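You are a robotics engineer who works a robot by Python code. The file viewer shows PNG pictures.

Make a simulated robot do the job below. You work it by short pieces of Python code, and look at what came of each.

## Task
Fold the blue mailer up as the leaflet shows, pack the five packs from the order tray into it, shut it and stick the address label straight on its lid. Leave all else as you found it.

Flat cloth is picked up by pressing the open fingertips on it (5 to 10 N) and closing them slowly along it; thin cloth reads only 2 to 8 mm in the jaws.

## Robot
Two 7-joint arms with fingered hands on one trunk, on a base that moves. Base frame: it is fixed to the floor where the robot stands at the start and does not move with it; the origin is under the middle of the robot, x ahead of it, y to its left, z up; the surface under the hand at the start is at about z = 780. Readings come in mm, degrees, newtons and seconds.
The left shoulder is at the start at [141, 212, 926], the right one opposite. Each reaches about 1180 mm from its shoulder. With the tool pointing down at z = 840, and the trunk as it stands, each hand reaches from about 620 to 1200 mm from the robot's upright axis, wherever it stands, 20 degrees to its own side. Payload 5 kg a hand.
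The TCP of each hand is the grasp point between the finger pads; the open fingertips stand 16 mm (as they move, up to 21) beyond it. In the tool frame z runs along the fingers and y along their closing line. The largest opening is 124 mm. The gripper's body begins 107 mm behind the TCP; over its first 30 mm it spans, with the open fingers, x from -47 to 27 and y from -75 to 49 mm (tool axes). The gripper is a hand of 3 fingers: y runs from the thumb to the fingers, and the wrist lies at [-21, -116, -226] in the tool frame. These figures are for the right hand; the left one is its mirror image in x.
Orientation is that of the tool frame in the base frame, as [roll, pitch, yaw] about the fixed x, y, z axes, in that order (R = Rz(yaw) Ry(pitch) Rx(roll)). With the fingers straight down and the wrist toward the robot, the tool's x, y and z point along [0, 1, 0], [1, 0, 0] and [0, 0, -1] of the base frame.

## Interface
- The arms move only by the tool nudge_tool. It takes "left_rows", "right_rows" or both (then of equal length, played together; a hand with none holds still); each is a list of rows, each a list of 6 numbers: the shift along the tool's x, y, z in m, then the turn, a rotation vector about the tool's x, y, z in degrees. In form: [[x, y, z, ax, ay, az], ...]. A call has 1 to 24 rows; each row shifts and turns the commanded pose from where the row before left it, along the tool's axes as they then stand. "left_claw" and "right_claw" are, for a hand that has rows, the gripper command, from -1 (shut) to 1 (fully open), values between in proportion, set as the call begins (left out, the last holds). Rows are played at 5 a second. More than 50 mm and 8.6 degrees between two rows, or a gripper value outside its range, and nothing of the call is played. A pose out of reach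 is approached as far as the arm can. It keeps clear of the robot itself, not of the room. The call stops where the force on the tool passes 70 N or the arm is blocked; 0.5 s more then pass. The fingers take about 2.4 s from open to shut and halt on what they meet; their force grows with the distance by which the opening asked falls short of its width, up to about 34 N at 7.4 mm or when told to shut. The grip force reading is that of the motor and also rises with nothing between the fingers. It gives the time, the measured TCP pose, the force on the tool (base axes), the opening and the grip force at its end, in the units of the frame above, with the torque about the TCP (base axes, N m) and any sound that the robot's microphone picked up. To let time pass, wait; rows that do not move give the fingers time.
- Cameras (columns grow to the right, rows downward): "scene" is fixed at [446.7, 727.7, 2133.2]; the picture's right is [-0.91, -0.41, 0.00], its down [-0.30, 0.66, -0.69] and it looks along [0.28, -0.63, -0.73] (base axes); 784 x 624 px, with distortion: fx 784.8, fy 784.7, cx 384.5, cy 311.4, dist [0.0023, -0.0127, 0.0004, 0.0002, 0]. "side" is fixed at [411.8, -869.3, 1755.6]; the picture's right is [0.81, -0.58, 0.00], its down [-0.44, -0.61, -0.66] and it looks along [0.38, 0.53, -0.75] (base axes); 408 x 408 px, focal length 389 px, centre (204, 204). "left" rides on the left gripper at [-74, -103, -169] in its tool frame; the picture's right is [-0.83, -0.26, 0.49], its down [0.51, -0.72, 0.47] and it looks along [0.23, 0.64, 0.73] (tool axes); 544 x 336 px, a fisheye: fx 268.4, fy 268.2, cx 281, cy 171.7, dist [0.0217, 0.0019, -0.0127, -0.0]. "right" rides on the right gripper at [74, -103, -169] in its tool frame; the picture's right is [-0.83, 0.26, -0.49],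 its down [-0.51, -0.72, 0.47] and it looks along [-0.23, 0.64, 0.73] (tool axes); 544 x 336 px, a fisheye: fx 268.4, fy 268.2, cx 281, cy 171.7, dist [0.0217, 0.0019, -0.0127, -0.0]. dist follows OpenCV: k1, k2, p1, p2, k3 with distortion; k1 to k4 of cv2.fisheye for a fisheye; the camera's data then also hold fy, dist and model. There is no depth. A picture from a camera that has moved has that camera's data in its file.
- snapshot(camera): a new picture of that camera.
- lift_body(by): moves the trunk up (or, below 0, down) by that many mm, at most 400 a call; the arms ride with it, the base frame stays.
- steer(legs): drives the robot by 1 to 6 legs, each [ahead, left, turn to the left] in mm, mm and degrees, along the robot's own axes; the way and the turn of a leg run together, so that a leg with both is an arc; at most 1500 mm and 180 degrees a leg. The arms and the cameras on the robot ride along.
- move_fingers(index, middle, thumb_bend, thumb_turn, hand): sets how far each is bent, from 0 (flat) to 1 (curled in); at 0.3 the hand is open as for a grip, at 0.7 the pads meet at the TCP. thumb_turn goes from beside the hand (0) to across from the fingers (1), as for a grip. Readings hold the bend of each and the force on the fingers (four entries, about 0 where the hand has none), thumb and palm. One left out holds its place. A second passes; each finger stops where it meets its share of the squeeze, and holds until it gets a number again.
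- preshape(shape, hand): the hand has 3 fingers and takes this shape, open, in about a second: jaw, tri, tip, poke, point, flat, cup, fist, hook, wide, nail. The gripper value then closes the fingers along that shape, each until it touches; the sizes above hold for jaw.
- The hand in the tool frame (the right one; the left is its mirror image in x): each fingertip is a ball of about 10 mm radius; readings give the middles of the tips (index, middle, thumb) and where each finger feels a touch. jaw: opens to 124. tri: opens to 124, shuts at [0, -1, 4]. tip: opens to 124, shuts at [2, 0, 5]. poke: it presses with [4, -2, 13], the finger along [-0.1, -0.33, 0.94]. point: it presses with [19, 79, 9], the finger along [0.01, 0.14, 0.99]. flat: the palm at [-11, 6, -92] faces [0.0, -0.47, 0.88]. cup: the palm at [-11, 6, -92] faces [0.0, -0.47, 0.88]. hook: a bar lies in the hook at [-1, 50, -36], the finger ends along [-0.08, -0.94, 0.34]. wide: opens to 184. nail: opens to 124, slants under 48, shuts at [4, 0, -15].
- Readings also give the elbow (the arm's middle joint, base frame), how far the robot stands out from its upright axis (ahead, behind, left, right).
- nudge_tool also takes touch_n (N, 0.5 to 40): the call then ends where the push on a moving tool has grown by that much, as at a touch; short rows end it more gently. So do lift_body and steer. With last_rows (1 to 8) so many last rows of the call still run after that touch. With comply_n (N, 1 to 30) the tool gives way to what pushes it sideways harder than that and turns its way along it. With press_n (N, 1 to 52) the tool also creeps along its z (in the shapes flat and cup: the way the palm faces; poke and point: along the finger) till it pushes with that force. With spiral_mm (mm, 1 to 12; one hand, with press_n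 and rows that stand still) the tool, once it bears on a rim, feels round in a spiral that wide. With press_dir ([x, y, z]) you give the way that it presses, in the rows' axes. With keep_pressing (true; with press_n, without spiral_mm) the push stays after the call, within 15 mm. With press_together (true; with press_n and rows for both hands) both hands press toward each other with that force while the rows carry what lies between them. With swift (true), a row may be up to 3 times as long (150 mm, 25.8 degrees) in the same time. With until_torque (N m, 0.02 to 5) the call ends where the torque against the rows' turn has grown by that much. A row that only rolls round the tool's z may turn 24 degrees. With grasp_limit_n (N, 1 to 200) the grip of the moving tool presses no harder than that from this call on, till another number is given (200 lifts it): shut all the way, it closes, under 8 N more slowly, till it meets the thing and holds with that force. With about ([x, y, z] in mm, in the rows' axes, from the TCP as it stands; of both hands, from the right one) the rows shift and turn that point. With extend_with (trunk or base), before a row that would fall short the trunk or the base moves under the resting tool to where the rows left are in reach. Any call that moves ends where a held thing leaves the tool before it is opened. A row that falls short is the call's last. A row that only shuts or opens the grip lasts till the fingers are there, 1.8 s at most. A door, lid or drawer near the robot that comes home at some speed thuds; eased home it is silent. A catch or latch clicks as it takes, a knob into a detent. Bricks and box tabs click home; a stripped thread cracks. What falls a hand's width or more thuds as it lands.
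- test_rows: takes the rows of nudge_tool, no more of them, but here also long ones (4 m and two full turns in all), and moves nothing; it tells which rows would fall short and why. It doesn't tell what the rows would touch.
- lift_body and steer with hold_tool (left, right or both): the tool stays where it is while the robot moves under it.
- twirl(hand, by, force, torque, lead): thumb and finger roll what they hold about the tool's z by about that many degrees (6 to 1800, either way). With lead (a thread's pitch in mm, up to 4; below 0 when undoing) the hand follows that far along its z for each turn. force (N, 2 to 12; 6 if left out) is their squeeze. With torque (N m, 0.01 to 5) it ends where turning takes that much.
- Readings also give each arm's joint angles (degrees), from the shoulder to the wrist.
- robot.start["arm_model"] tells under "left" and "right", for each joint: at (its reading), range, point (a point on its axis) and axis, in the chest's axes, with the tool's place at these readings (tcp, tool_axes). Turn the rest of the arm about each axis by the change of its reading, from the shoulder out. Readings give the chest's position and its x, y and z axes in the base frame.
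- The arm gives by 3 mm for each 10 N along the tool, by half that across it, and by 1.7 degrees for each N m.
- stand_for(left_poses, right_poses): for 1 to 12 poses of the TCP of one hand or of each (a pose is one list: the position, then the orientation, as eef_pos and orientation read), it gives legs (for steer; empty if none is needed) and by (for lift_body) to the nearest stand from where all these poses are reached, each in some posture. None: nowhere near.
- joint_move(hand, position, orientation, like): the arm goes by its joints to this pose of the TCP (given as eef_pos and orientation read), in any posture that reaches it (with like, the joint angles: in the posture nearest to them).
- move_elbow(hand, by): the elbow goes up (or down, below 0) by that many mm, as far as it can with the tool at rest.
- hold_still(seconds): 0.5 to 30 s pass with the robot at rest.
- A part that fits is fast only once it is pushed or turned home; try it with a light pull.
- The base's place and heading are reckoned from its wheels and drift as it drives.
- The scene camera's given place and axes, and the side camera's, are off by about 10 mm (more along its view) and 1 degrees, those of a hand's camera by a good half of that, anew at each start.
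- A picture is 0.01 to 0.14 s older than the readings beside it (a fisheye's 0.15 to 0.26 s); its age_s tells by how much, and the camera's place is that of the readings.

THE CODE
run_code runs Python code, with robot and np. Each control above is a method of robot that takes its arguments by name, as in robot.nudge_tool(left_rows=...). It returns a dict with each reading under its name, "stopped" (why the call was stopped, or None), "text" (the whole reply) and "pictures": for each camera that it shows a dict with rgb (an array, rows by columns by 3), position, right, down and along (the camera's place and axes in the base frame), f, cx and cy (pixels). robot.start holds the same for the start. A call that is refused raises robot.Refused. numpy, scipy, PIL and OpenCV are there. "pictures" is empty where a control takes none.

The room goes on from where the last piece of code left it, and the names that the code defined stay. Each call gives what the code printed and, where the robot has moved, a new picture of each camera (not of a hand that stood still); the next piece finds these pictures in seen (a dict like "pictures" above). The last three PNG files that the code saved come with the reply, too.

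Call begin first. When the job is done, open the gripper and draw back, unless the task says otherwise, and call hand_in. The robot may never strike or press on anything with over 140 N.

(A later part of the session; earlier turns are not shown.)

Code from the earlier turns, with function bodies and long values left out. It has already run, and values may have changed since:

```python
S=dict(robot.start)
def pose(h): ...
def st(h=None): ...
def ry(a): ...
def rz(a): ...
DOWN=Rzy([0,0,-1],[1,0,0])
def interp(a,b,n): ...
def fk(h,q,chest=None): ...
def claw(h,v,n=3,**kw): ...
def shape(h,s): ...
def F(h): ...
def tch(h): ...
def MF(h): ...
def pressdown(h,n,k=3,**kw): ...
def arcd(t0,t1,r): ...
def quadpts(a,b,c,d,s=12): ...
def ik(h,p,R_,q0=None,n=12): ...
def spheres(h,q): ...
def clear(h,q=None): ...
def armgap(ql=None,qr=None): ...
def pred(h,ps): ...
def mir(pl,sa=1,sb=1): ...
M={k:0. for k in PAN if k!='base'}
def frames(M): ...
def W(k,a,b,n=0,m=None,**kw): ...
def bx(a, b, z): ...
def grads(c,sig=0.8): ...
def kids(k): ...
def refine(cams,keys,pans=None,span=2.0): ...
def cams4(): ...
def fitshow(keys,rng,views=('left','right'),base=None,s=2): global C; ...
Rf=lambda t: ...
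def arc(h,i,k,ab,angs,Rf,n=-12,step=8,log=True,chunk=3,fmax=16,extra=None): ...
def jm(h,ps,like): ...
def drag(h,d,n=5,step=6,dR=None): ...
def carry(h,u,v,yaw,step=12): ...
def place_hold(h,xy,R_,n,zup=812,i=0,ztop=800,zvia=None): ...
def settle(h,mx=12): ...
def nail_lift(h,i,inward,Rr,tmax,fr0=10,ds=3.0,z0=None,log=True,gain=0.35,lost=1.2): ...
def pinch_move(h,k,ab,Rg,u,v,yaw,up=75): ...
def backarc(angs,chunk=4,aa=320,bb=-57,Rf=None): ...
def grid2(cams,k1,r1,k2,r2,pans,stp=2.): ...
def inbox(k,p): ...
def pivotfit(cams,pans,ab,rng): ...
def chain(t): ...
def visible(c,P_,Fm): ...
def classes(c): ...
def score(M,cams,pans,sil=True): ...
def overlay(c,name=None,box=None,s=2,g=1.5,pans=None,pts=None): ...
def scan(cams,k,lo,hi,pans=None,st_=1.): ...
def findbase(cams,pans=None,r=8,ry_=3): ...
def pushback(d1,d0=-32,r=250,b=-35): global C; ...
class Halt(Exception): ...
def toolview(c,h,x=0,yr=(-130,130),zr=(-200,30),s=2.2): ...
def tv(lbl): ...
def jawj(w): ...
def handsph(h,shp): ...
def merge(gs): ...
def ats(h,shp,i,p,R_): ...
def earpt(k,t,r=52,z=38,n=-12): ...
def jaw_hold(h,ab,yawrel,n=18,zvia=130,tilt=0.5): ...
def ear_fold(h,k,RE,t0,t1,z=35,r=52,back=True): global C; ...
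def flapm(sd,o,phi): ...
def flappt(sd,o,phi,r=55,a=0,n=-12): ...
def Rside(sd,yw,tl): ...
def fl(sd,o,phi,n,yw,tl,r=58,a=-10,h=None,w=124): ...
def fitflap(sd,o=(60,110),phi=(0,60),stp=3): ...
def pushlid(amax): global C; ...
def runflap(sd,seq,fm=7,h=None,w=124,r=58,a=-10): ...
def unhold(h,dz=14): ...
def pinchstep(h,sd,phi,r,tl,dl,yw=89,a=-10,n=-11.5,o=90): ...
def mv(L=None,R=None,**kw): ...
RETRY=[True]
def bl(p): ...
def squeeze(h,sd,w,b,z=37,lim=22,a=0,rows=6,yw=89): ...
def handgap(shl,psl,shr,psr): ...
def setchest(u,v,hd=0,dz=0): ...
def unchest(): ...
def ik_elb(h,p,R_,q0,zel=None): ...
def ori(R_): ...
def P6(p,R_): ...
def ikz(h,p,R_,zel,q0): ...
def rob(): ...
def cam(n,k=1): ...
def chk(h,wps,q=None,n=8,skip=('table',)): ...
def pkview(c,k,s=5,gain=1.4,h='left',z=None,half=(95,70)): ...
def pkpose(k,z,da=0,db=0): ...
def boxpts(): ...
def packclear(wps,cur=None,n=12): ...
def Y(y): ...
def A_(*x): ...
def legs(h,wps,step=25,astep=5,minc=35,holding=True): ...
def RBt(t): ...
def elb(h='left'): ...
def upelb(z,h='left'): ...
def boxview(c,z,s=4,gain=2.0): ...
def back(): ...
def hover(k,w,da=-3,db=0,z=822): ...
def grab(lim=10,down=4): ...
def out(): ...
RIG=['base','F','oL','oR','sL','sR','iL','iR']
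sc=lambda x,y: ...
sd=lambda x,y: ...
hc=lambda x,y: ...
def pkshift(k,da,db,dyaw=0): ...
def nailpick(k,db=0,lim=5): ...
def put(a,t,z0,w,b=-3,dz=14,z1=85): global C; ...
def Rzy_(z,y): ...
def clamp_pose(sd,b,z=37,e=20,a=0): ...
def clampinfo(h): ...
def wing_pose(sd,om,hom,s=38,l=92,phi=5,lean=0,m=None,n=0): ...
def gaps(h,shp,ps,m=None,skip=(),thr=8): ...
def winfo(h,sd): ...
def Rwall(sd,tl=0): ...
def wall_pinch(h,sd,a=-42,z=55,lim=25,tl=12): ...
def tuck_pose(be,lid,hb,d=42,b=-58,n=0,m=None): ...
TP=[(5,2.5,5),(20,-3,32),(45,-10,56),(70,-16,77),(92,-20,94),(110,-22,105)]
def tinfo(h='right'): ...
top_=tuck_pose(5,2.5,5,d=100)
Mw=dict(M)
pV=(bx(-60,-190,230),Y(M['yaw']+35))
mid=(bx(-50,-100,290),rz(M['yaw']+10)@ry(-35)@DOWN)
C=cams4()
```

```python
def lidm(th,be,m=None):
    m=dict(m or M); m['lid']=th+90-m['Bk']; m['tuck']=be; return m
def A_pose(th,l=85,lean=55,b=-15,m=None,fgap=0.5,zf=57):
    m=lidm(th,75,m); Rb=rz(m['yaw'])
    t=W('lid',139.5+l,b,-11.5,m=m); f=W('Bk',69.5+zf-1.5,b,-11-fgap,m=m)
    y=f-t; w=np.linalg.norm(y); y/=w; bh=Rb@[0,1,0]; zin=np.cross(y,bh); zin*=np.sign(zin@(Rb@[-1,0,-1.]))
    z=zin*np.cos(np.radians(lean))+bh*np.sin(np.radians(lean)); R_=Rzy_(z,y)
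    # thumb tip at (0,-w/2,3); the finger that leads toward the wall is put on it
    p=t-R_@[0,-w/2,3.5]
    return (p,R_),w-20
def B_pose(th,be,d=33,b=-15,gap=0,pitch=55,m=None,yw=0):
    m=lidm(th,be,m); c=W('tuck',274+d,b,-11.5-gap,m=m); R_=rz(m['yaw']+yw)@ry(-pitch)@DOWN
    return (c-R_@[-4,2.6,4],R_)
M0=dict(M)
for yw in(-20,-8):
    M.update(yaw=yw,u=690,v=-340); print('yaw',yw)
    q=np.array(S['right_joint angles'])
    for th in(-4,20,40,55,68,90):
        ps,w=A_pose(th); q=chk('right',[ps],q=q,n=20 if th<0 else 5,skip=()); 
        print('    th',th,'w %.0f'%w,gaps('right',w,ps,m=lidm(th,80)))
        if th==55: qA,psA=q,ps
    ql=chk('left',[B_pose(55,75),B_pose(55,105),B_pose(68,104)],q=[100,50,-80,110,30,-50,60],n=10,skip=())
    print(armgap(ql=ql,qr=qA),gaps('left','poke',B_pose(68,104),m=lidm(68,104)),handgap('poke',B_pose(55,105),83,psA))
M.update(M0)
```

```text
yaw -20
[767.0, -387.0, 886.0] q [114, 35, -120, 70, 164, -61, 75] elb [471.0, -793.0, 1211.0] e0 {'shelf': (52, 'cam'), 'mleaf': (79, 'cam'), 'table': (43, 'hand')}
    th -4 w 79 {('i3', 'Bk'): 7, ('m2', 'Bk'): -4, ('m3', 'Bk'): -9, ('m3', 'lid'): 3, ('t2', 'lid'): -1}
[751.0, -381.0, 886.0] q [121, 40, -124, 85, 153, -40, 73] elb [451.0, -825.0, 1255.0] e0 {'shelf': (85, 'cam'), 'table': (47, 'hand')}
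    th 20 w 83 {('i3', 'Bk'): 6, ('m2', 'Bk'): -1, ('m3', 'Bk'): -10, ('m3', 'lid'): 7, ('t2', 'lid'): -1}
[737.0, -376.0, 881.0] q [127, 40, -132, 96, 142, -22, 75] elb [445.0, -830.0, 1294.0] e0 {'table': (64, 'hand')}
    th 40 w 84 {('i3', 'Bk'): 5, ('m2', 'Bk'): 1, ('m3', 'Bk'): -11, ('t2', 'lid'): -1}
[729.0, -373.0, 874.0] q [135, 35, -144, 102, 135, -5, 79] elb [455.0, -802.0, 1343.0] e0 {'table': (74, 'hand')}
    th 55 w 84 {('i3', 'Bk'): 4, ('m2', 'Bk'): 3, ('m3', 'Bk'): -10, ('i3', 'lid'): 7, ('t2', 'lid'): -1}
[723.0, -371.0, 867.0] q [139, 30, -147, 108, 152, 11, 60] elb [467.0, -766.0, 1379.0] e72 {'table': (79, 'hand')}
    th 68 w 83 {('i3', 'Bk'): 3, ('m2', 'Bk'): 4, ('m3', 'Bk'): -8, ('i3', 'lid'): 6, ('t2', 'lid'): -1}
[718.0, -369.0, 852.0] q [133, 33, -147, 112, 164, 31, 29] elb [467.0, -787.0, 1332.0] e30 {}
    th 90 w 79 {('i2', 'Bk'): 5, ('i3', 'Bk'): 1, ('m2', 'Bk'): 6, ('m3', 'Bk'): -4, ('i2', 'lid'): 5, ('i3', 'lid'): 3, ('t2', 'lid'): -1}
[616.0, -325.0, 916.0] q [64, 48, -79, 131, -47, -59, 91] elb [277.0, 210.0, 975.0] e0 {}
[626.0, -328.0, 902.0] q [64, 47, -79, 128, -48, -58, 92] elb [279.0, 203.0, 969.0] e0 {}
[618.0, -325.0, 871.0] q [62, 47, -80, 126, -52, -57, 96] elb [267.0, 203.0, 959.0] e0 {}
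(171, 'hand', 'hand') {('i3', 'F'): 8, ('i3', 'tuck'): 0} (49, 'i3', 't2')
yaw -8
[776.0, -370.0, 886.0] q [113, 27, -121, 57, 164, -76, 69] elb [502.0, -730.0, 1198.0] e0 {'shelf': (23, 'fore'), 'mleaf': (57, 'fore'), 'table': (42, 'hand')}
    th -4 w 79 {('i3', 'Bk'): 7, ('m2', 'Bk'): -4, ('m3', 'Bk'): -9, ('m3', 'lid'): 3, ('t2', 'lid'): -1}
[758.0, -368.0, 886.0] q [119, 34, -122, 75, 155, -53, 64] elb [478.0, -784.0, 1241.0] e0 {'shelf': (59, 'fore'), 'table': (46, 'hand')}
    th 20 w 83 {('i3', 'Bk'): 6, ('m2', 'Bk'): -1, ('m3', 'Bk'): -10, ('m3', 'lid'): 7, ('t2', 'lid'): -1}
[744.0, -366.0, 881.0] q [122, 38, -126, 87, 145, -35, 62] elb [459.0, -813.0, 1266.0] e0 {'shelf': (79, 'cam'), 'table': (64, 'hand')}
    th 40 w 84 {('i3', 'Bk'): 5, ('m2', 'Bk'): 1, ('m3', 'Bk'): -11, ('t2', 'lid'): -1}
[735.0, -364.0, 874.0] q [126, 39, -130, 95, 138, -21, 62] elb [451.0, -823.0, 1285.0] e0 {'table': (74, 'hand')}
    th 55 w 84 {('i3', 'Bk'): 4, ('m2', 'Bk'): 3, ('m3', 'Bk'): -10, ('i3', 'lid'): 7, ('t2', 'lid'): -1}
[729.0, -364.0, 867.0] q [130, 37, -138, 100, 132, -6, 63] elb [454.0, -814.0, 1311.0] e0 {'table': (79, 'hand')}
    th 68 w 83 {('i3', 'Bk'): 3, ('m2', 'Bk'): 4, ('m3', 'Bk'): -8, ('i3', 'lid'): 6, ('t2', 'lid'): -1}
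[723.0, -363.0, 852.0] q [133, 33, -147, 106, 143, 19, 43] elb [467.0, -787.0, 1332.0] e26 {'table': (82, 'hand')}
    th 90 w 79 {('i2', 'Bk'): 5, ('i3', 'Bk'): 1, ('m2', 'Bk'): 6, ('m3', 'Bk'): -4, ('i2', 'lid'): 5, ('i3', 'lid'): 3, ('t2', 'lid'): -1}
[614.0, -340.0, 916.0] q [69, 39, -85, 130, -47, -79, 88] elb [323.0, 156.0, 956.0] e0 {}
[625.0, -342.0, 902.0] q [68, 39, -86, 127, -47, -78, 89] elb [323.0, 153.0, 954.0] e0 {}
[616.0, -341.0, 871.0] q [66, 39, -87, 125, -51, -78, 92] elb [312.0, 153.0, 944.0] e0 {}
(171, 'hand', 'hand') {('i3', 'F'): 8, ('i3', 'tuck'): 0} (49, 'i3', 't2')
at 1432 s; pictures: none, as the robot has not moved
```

```python
for yw in(-15,):
    M.update(yaw=yw,u=690,v=-340)
    for th,leans in[(-4,(40,55)),(25,(25,40)),(55,(15,30)),(68,(10,25))]:
        for le in leans:
            ps,w=A_pose(th,lean=le)
            for ze in(1130,1230):
                q,e=ikz('right',*ps,ze,[110,40,-100,85,135,-50,60]); print(th,le,ze,q.round().astype(int).tolist(),round(e),fk('right',q)[2][3][2].round(),{k:x for k,x in clear('right',q).items() if k!='table'})
            print('      ',gaps('right',w,ps,m=lidm(th,80)))
M.update(M0)
```

```text
-4 40 1130 [102, 26, -97, 49, 142, -90, 71] 0 1130.0 {'shelf': (42, 'fore'), 'mleaf': (81, 'fore')}
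-4 40 1230 [112, 23, -122, 49, 164, -85, 62] 1 1188.0 {'shelf': (41, 'fore'), 'mleaf': (81, 'fore')}
       {('i3', 'Bk'): 5, ('m2', 'Bk'): 2, ('m3', 'Bk'): -11, ('m3', 'lid'): 3, ('t2', 'lid'): -1}
-4 55 1130 [100, 35, -94, 65, 142, -73, 84] 0 1130.0 {'shelf': (80, 'cam')}
-4 55 1230 [114, 32, -120, 65, 164, -67, 73] 0 1206.0 {'shelf': (80, 'cam')}
       {('i3', 'Bk'): 7, ('m2', 'Bk'): -4, ('m3', 'Bk'): -9, ('m3', 'lid'): 3, ('t2', 'lid'): -1}
25 25 1130 [101, 29, -84, 64, 113, -86, 67] 0 1130.0 {'shelf': (30, 'fore'), 'mleaf': (55, 'fore')}
25 25 1230 [116, 27, -116, 64, 139, -73, 58] 0 1230.0 {'shelf': (30, 'fore'), 'mleaf': (55, 'fore')}
       {('i3', 'Bk'): 2, ('m3', 'Bk'): -8, ('i3', 'lid'): 8, ('m3', 'lid'): 6, ('t2', 'lid'): 0}
25 40 1130 [99, 37, -86, 74, 118, -71, 77] 0 1130.0 {'shelf': (68, 'cam')}
25 40 1230 [116, 34, -116, 74, 141, -59, 67] 0 1230.0 {'shelf': (68, 'cam')}
       {('i3', 'Bk'): 4, ('m2', 'Bk'): 5, ('m3', 'Bk'): -11, ('m3', 'lid'): 7, ('t2', 'lid'): -1}
55 15 1130 [100, 33, -81, 84, 87, -80, 73] 0 1130.0 {}
55 15 1230 [116, 33, -106, 84, 103, -66, 72] 0 1230.0 {}
       {('i3', 'Bk'): 0, ('m3', 'Bk'): -4, ('i3', 'lid'): 6, ('t2', 'lid'): 0}
55 30 1130 [99, 40, -83, 90, 90, -66, 81] 0 1130.0 {}
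55 30 1230 [116, 39, -108, 90, 105, -52, 79] 0 1230.0 {}
       {('i3', 'Bk'): 2, ('m3', 'Bk'): -7, ('i3', 'lid'): 7, ('t2', 'lid'): 0}
68 10 1130 [100, 34, -82, 91, 75, -80, 77] 0 1130.0 {}
68 10 1230 [116, 33, -105, 91, 88, -66, 79] 0 1230.0 {}
       {('i3', 'Bk'): 0, ('m3', 'Bk'): -3, ('i3', 'lid'): 6, ('t2', 'lid'): 0}
68 25 1130 [98, 40, -83, 96, 77, -66, 85] 0 1130.0 {}
68 25 1230 [116, 39, -107, 96, 88, -52, 87] 0 1230.0 {}
       {('i3', 'Bk'): 1, ('m3', 'Bk'): -5, ('i3', 'lid'): 6, ('t2', 'lid'): 0}
at 1432 s; pictures: none, as the robot has not moved
```

```python
mv(R=[(A_(760,-590,1020),Y(50))],quiet=True)
p,R=pose('left'); o=A_(M['u'],M['v'],p[2]); dy=-18-M['yaw']; pe=(A_(682,-340,p[2])+rz(dy)@(p-o),rz(dy)@R)
chk('left',[pe,pe[0]+[0,0,110]])
RETRY[0]=True
mv(L=[p+[0,0,5]],quiet=True); print(F('left'))
carry('left',682,-336,5,step=10); carry('left',682,-340,-18,step=10); RETRY[0]=False; print(F('left'),clear('left'))
claw('left',30/62-1,4,grasp_limit_n=200)
p,R=pose('left'); mv(L=[p-45*R[:,2]],step=15,quiet=True)
mv(L=[p-45*R[:,2]+rz(-15)@[-60,20,30]],step=20,quiet=True)
C=cams4(); M['yaw']+=3; print(refine(C[2:],['u','v','yaw'],pans=RIG,span=5),refine(C[2:],['u','v','yaw'],pans=RIG,span=2),refine(C[2:],['F','Bk','lid','tuck','wL','wR'],span=3))
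overlay(C[2],'a.png'); overlay(C[3],'b.png');
```

```text
[674.0, -230.0, 832.0] q [116, 45, -114, 98, 124, -41, -83] elb [419.0, 194.0, 1235.0] e0 {'penleaf': (62, 'fore')}
[674.0, -230.0, 942.0] q [125, 47, -112, 102, 126, -47, -77] elb [404.0, 208.0, 1290.0] e0 {'penleaf': (66, 'fore')}
[0.9 0.5 4.5]
[-2.   0.1  5.7] {'penleaf': (59, 'fore')}
{'u': 684.2, 'v': -341.3, 'yaw': -16.4} {'u': 684.2, 'v': -341.3, 'yaw': -16.4} {'F': 88.5, 'Bk': 86.1, 'lid': -0.0, 'tuck': 75.6, 'wL': 90.6, 'wR': 91.3}
at 1444 s; pictures: scene, right, left, side, a.png, b.png
```

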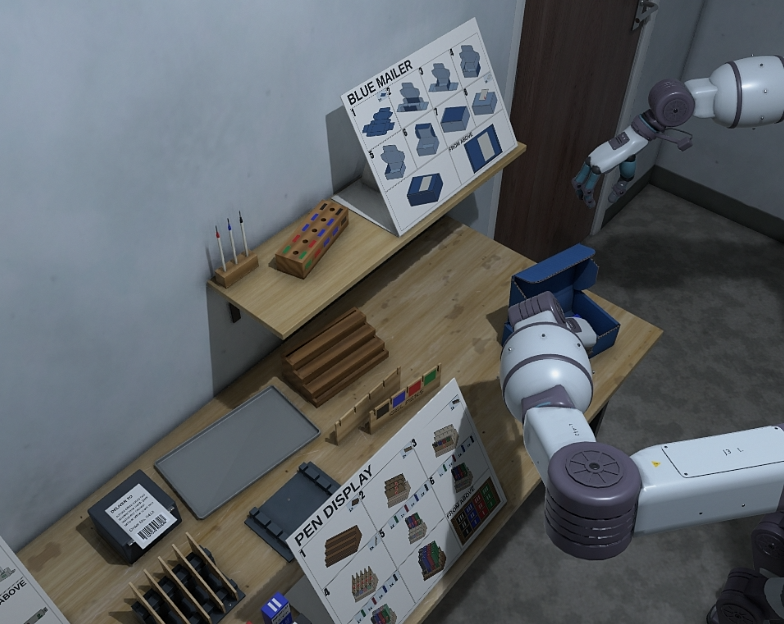

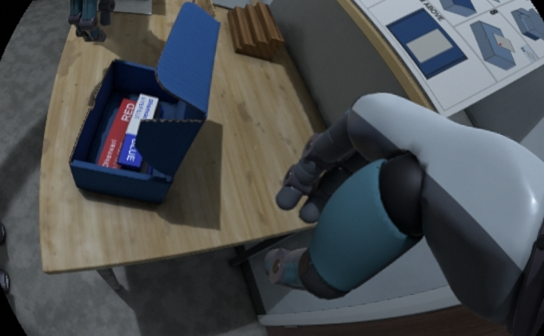

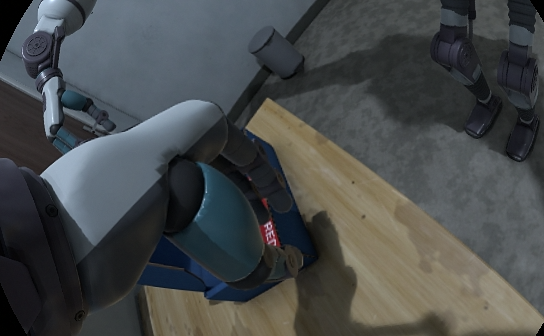

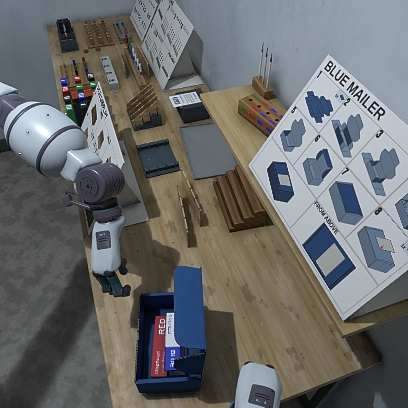

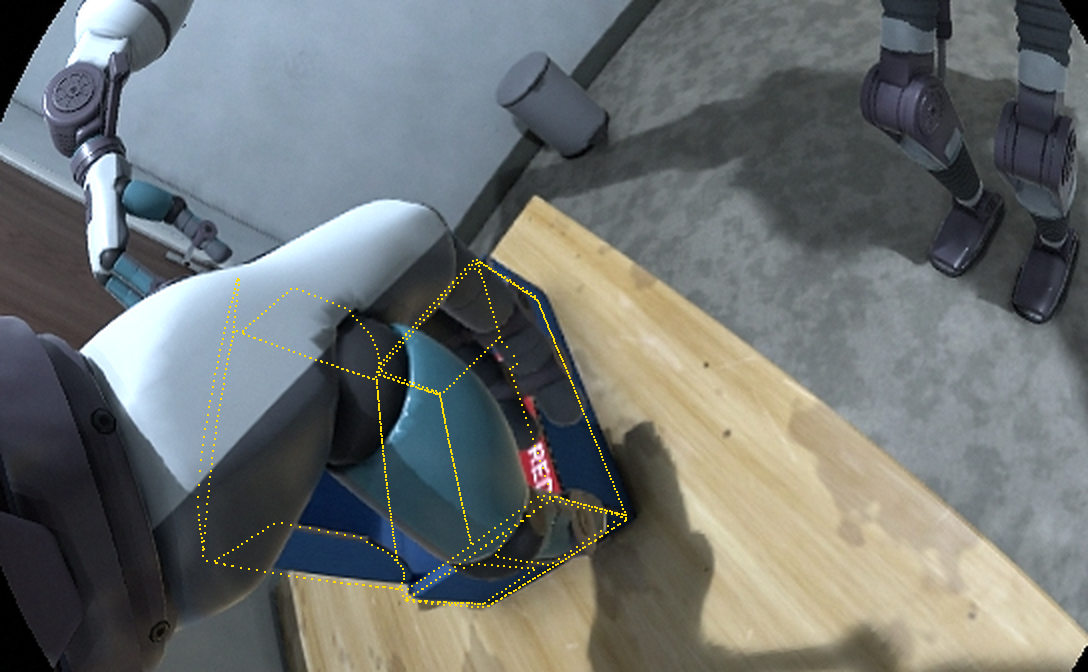

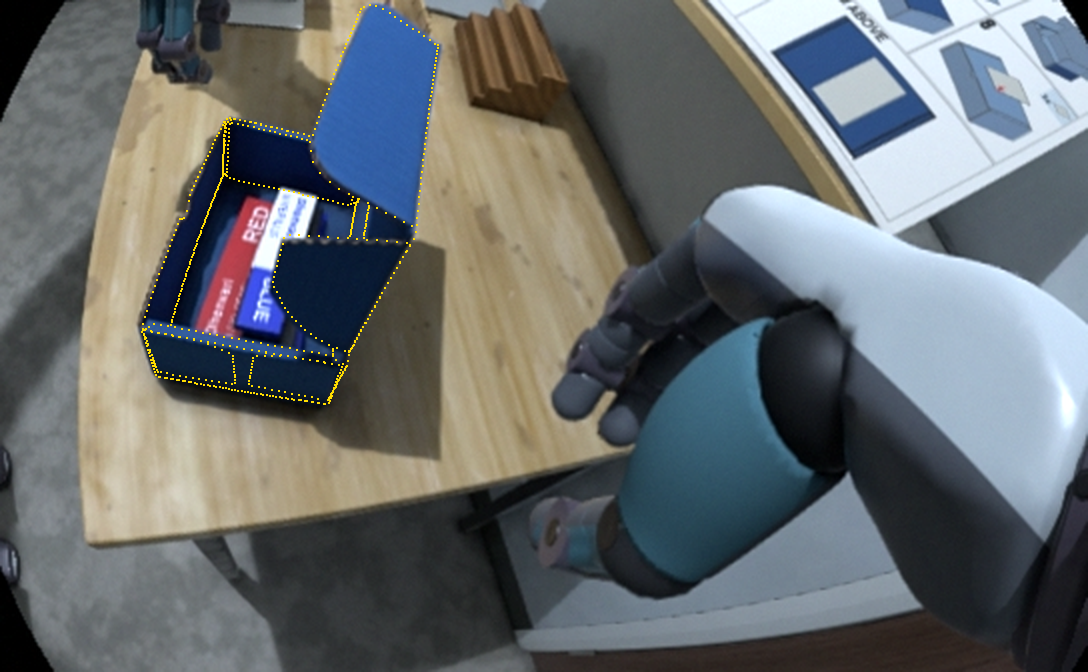

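```python
def Bstop(gap,z=50,b=-15,pitch=55):
    c=W('F',-69.5-z,b,-11.5-gap); R_=rz(M['yaw'])@ry(-pitch)@DOWN
    return (c-R_@[-4,2.6,4],R_)
wp=[(A_(540,-220,950),rz(-50)@ry(-20)@DOWN),(Bstop(45,75)[0],Bstop(45)[1])]
chk('left',wp+[Bstop(3)],skip=())
mv(L=wp[:1],quiet=True); shape('left','poke'); mv(L=wp[1:],quiet=True); st('left'); print(S['left_fingertips'])
C=cams4(); Mr=dict(M); print('left cam',refine(C[2:3],['u','v','yaw'],pans=RIG,span=3)); ML=dict(M); overlay(C[2],'a.png'); print('right cam',refine(C[3:],['u','v','yaw'],pans=RIG,span=3)); MR=dict(M)
from scipy.optimize import brentq
def lean_of(th): return float(np.interp(th,[-4,25,55,68,90],[45,40,25,17,12]))
def A_pose(th,l=85,b=-15,m=None,fgap=0.5,w=90,tgap=0,lean=None):
    m=lidm(th,75,m); Rb=rz(m['yaw']); lean=lean_of(th) if lean is None else lean
    t=W('lid',139.5+l,b,-11.5-tgap,m=m); Rk,tk=frames(m)['Bk']; bh=Rb@[0,1,0]
    def mk(psi):
        y=Rb@[np.cos(psi),0,-np.sin(psi)]; zin=Rb@[-np.sin(psi),0,-np.cos(psi)]
        R_=Rzy_(zin*np.cos(np.radians(lean))+bh*np.sin(np.radians(lean)),y); p=t-R_@[0,-w/2-10,3.5]
        f=np.array([[8.5,w/2+10,5],[-15,w/2+10,5]])@R_.T+p
        return (p,R_),(-((f-tk)@Rk)[:,2]-11.5).min(),f
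    psi=brentq(lambda s:mk(s)[1]-fgap,np.radians(5),np.radians(110)); return mk(psi)[0]
for th in(-4,25,55,68): ps=A_pose(th,fgap=6 if th<50 else 0); print(th,gaps('right',90,ps,m=lidm(th,80)),[bl(ps[0]+ps[1]@A_(*x)) for x in([8.5,55,5],[-15,55,5],[0,-55,3.5])])
pre=A_pose(-4,fgap=30,tgap=25); pre2=(pre[0]-70*pre[1][:,2]+[0,0,25],pre[1])
q=chk('right',[pre2,pre,A_pose(-4,fgap=6)],n=14)
print(merge([gaps('right',90,ps) for ps in interp(pose('right'),pre2,12)+interp(pre2,pre,5)]))
```

```text
[540.0, -220.0, 950.0] q [111, 71, -104, 138, 40, -27, 41] elb [242.0, 322.0, 1219.0] e0 {}
[554.0, -314.0, 855.0] q [58, 48, -85, 131, -59, -67, 95] elb [243.0, 209.0, 950.0] e0 {}
[595.0, -326.0, 831.0] q [60, 45, -84, 124, -58, -64, 98] elb [262.0, 190.0, 941.0] e0 {'table': (70, 'hand')}
left p [ 554.3 -314.7  857.3] y [0.55, -0.16, 0.82] z [0.79, -0.23, -0.57] F [-0.6  0.2 -0.1] w 0.3 g 0.1 elb [253. 212. 956.] q [60.0, 48.0, -87.0, 131.0, -58.0, -68.0, 96.0]
[[-3.5, 1.2, 4.3], [12.7, -3.5, -57.3], [-9.4, -4.5, -49.3]]
left cam {'u': 682.7, 'v': -341.5, 'yaw': -17.3}
right cam {'u': 683.2, 'v': -341.1, 'yaw': -17.0}
-4 {('m3', 'Bk'): 5, ('t2', 'lid'): -1} [array([106.5,  -7.9,  46.2]), array([ 90. , -24.5,  44.7]), array([ 91.6, -15. , 155.3])]
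25 {('m3', 'Bk'): 5, ('t2', 'lid'): 0} [array([103.8,  -7.5,  57.9]), array([ 90.4, -25.5,  50.9]), array([ 48.7, -15. , 153.2])]
55 {('i3', 'Bk'): 6, ('m3', 'Bk'): -1, ('t2', 'lid'): 0} [array([91.1, -6.7, 53.8]), array([ 84.1, -28. ,  46.8]), array([ 11.2, -15. , 129.5])]
68 {('i3', 'Bk'): 3, ('m3', 'Bk'): -1, ('t2', 'lid'): 0} [array([88. , -6.4, 48.2]), array([ 83.8, -28.9,  42.7]), array([ -0.3, -15. , 113.8])]
[829.0, -456.0, 908.0] q [113, 28, -117, 46, 158, -83, 62] elb [501.0, -738.0, 1197.0] e0 {'shelf': (-12, 'cam'), 'mleaf': (23, 'cam')}
[796.0, -394.0, 879.0] q [113, 28, -118, 56, 157, -73, 65] elb [499.0, -742.0, 1195.0] e0 {'shelf': (26, 'cam'), 'mleaf': (60, 'cam')}
[773.0, -387.0, 881.0] q [114, 31, -118, 63, 156, -69, 67] elb [490.0, -762.0, 1206.0] e0 {'shelf': (50, 'fore'), 'mleaf': (84, 'cam')}
{}
at 1450 s; pictures: scene, left, side, a.png
```

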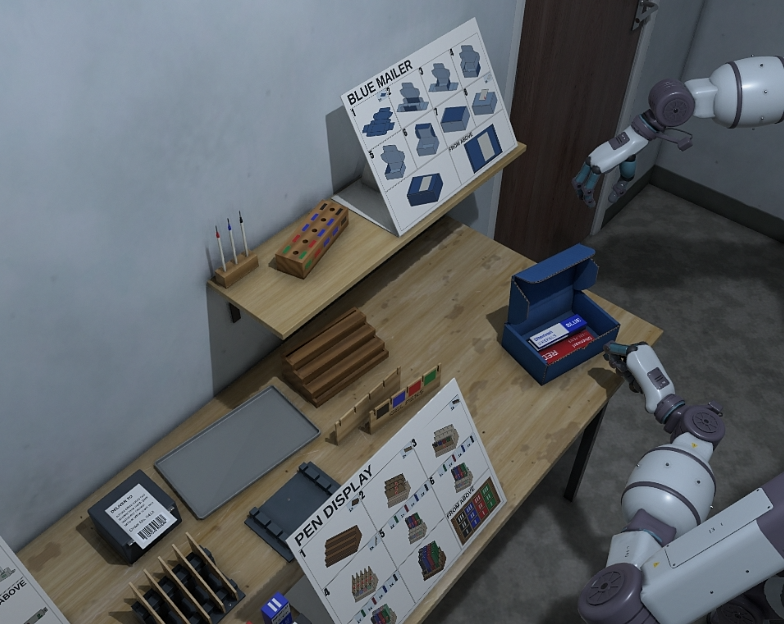

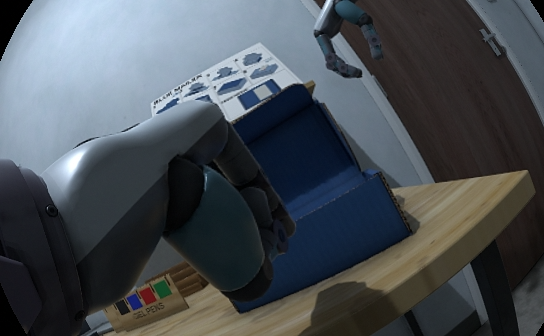

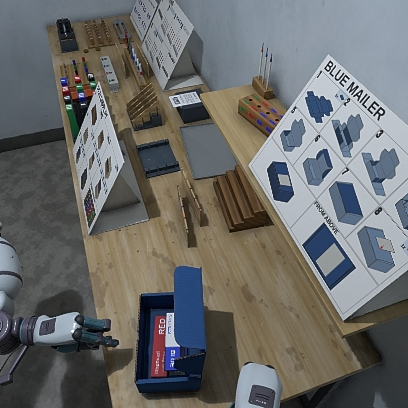

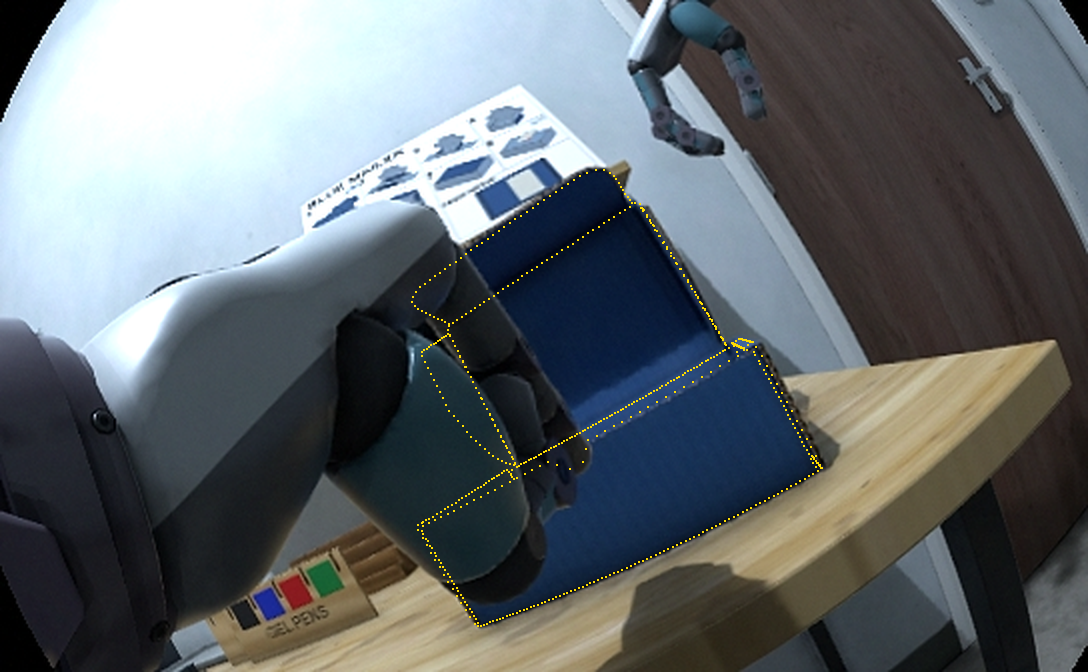

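```python
M.update(u=683,v=-341.3,yaw=-17.2,Bk=86.5,lid=0)
def A_free(th,psi,lean,l=85,b=-15,w=90,tgap=0,m=None):
    m=lidm(th,75,m); Rb=rz(m['yaw']); t=W('lid',139.5+l,b,-11.5-tgap,m=m); psi=np.radians(psi)
    y=Rb@[np.cos(psi),0,-np.sin(psi)]; zin=Rb@[-np.sin(psi),0,-np.cos(psi)]
    R_=Rzy_(zin*np.cos(np.radians(lean))+(Rb@[0,1,0])*np.sin(np.radians(lean)),y)
    return (t-R_@[0,-w/2-10,3.5],R_)
ps=A_pose(55,fgap=5); print(np.degrees(np.arcsin(-ps[1][2,1])))
AP=[(-4,16,12,102),(10,20,14,100),(25,28,18,96),(40,38,22,90)]
up=A_free(-4,12,12,l=165,tgap=16); pre=A_free(-4,16,12,l=102,tgap=10)
q=chk('right',[up,pre]+[A_free(*x) for x in AP]+[A_pose(55,fgap=5),A_pose(68,fgap=0)],n=10)
for x in AP: print(x,gaps('right',90,A_free(*x),m=lidm(x[0],76)))
print(merge([gaps('right',90,ps) for ps in interp(pose('right'),up,14)+interp(up,pre,5)]))
```

```text
40.69839225518723
[838.0, -406.0, 1006.0] q [138, 31, -122, 91, 84, -54, 87] elb [470.0, -761.0, 1381.0] e0 {'shelf': (43, 'hand'), 'mleaf': (63, 'hand')}
[828.0, -402.0, 940.0] q [133, 30, -123, 90, 84, -51, 86] elb [482.0, -756.0, 1347.0] e0 {'shelf': (44, 'hand'), 'mleaf': (64, 'hand')}
[818.0, -400.0, 940.0] q [134, 30, -123, 91, 84, -52, 88] elb [480.0, -758.0, 1350.0] e0 {'shelf': (63, 'hand')}
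[794.0, -392.0, 936.0] q [133, 32, -122, 94, 87, -51, 88] elb [476.0, -769.0, 1345.0] e0 {'shelf': (72, 'hand')}
[768.0, -384.0, 920.0] q [130, 34, -120, 94, 94, -51, 85] elb [472.0, -784.0, 1322.0] e0 {}
[745.0, -378.0, 896.0] q [126, 35, -117, 91, 103, -51, 81] elb [471.0, -794.0, 1289.0] e0 {}
[730.0, -373.0, 876.0] q [123, 37, -117, 93, 104, -48, 82] elb [467.0, -803.0, 1272.0] e0 {}
[721.0, -370.0, 863.0] q [125, 33, -120, 93, 99, -51, 83] elb [481.0, -779.0, 1286.0] e0 {}
(-4, 16, 12, 102) {('t1', 'lid'): -1, ('t2', 'lid'): -1, ('t1', 'tuck'): 2, ('t2', 'tuck'): 2}
(10, 20, 14, 100) {('t1', 'lid'): 6, ('t2', 'lid'): -1}
(25, 28, 18, 96) {('t2', 'lid'): -1}
(40, 38, 22, 90) {('t2', 'lid'): 0}
{}
at 1450 s; pictures: none, as the robot has not moved
```

```python
def binfo():
    for h in('left','right'): print('  ',h,'F',np.round(rz(-M['yaw'])@F(h),1),S[h+'_finger forces'],[None if t is None else bl(np.array(t)).tolist() for t in (tch(h) or [])])
mv(L=[Bstop(20,52),Bstop(2,52)],step=10,quiet=True)
mv(R=[(up[0]+[-10,-60,30],up[1]),up],right_claw=90/62-1,grasp_limit_n=200,quiet=True); print(S['right_width'],S['right_fingertips'],clear('right'))
mv(R=[pre],step=15,quiet=True); print(clear('right'))
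for x in AP:
    mv(R=[A_free(*x)],step=6,astep=3,quiet=True); print(x[0]); binfo()
C=cams4(); M.update(lidm(40,76)); print(refine(C[2:],['u','v','yaw'],pans=RIG,span=2),refine(C[2:],['Bk','lid','tuck'],span=3))
overlay(C[2],'a.png'); overlay(C[3],'b.png'); overlay(C[1],'c.png',box=(110,250,250,408),s=6);
```

```text
88.0 [[8.7, 54.0, 5.1], [-14.5, 53.9, 5.0], [0.1, -55.1, 2.7]] {'shelf': (41, 'hand'), 'mleaf': (61, 'hand')}
{'shelf': (64, 'hand')}
-4
   left F [-0.4 -0.4  0.8] [0.0, 0.0, 0.1, 0.0, 0.0, 0.1] []
   right F [-0.6  0.5 -0.3] [0.0, 0.0, 0.1, 0.1, 0.1, 0.1] []
10
   left F [-1.  -0.9 -0.2] [0.8, 0.1, 0.1, 0.0, 0.0, 0.0] [[-74.6, -20.3, 47.8], None, None]
   right F [ 0.7 -0.1  0.7] [0.1, 0.0, 0.0, 0.0, 1.1, 0.0] [None, None, [58.0, -7.0, 164.3]]
25
   left F [-0.8 -0.6 -0.5] [0.6, 0.0, 0.0, 0.0, 0.0, 0.1] [[-78.1, -20.2, 44.4], None, None]
   right F [ 1.1 -0.1  0.8] [0.1, 0.1, 0.0, 0.0, 2.0, 0.1] [None, None, [31.4, -19.6, 156.4]]
40
   left F [-2.1 -0.2  0.4] [2.0, 0.1, 0.0, 0.0, 0.0, 0.1] [[-83.6, -21.5, 40.5], None, None]
   right F [ 1.3 -0.9  2.4] [0.1, 0.0, 0.0, 0.0, 3.1, 0.0] [None, None, [11.2, -17.7, 143.8]]
{'u': 670.9, 'v': -336.0, 'yaw': -15.9} {'Bk': 92.4, 'lid': 28.3, 'tuck': 84.0}
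at 1462 s; pictures: scene, right, left, side, a.png, b.png, c.png
```

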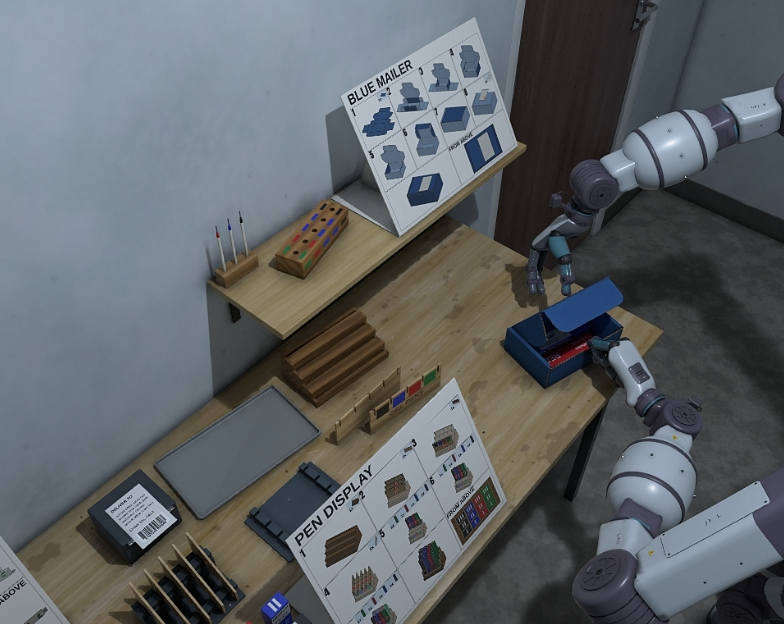

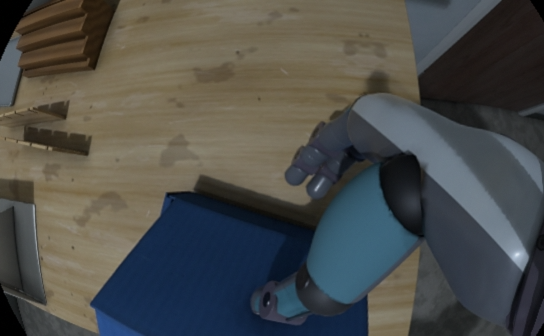

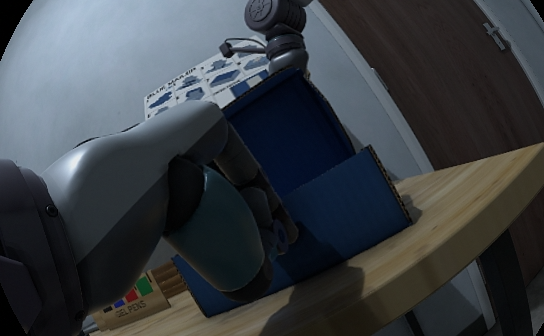

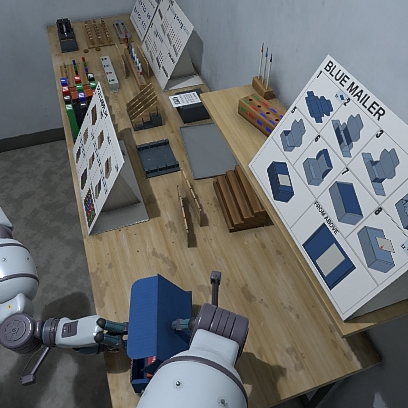

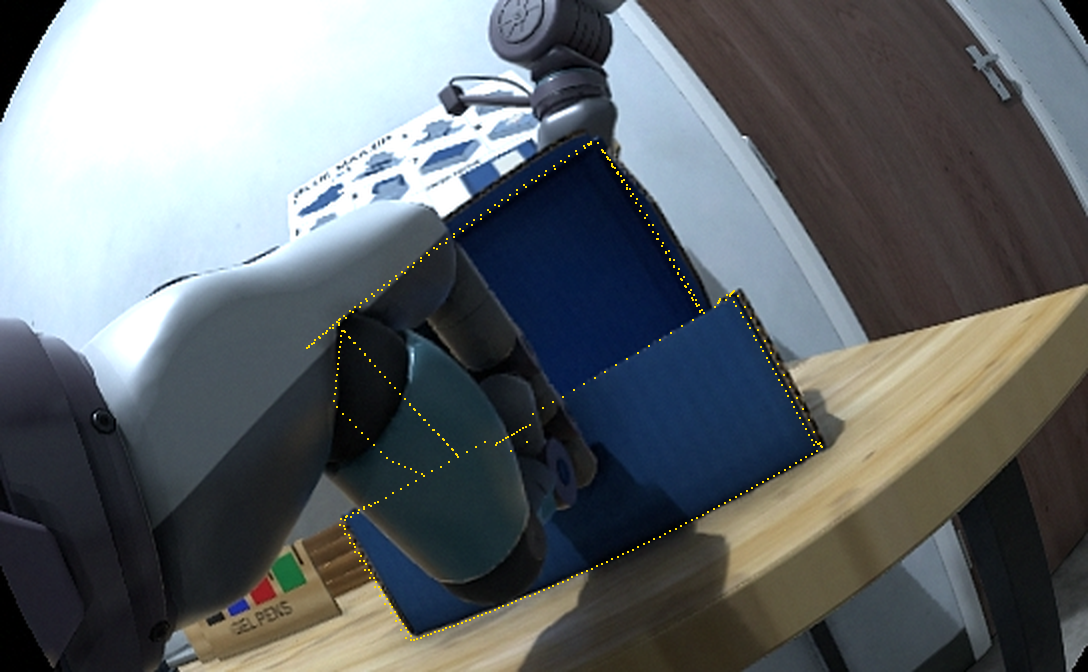

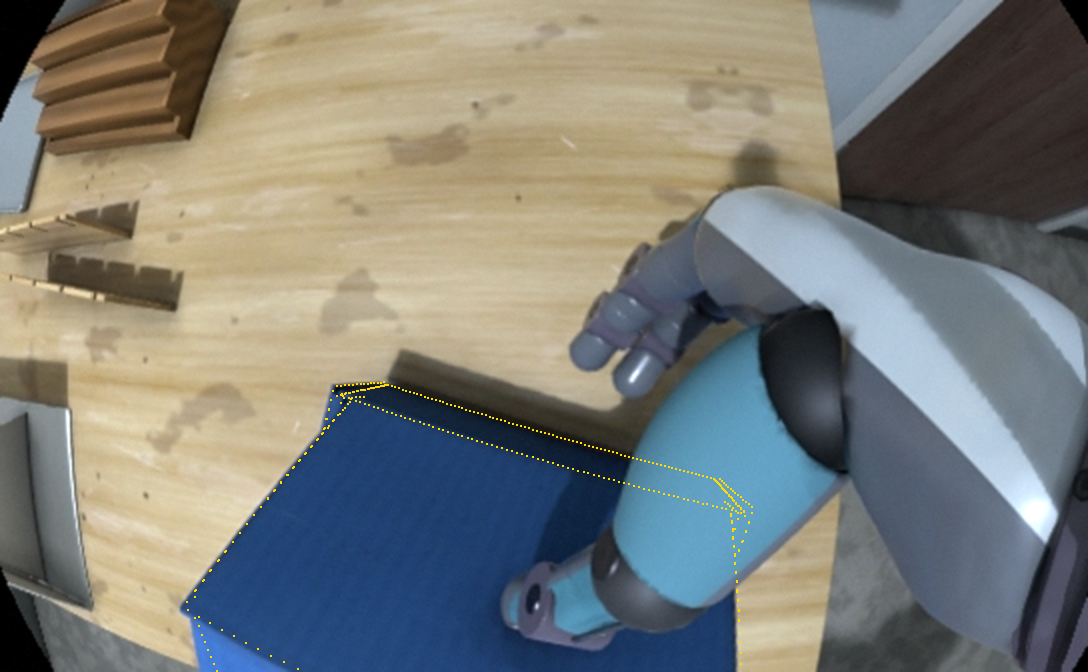

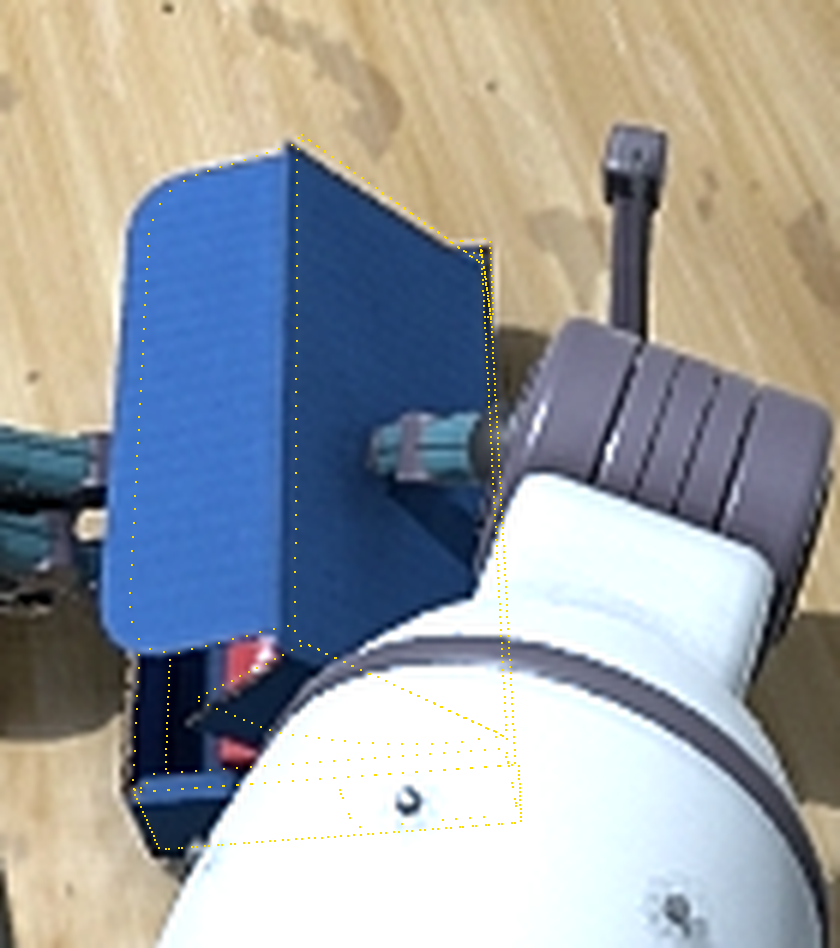

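```python
M.update(Bk=91,tuck=76); M['lid']=30
print(refine(C[2:],['lid','tuck'],span=3), [ (t,round(score({**M,'tuck':t},C[2:3],['tuck']))) for t in range(66,92,3)])
for ps in [A_free(42,39,22,90),A_pose(52,fgap=4)]:
    mv(R=[ps],step=5,astep=3,quiet=True); binfo()
C=cams4(); M.update(lidm(52,76)); print(refine(C[2:],['u','v','yaw'],pans=RIG,span=2),refine(C[2:],['lid','tuck'],span=3))
overlay(C[2],'a.png'); overlay(C[3],'b.png'); overlay(C[0],'c.png',box=(470,230,680,420),s=4);
```

```text
{'lid': 32.4, 'tuck': 74.0} [(66, 524), (69, 526), (72, 539), (75, 542), (78, 534), (81, 534), (84, 526), (87, 522), (90, 523)]
   left F [-2.4  0.2 -1. ] [2.1, 0.0, 0.0, 0.0, 0.0, 0.0] [[-62.2, -19.7, 46.2], None, None]
   right F [ 2.6 -0.5  0.9] [0.0, 0.1, 0.0, 0.0, 2.4, 0.1] [None, None, [4.7, -16.6, 140.0]]
   left F [-7.1 -0.  -3. ] [2.3, 5.4, 0.0, 0.0, 0.1, 0.1] [[-63.8, -20.4, 46.2], [-84.7, 4.1, 116.4], None]
   right F [ 9.1 -1.9  6. ] [0.0, 2.4, 0.1, 0.0, 8.6, 0.0] [None, [78.7, -27.2, 48.4], [-3.5, -16.0, 134.3]]
{'u': 677.9, 'v': -335.4, 'yaw': -15.8} {'lid': 51.2, 'tuck': 66.4}
at 1465 s; pictures: scene, right, side, a.png, b.png, c.png
```

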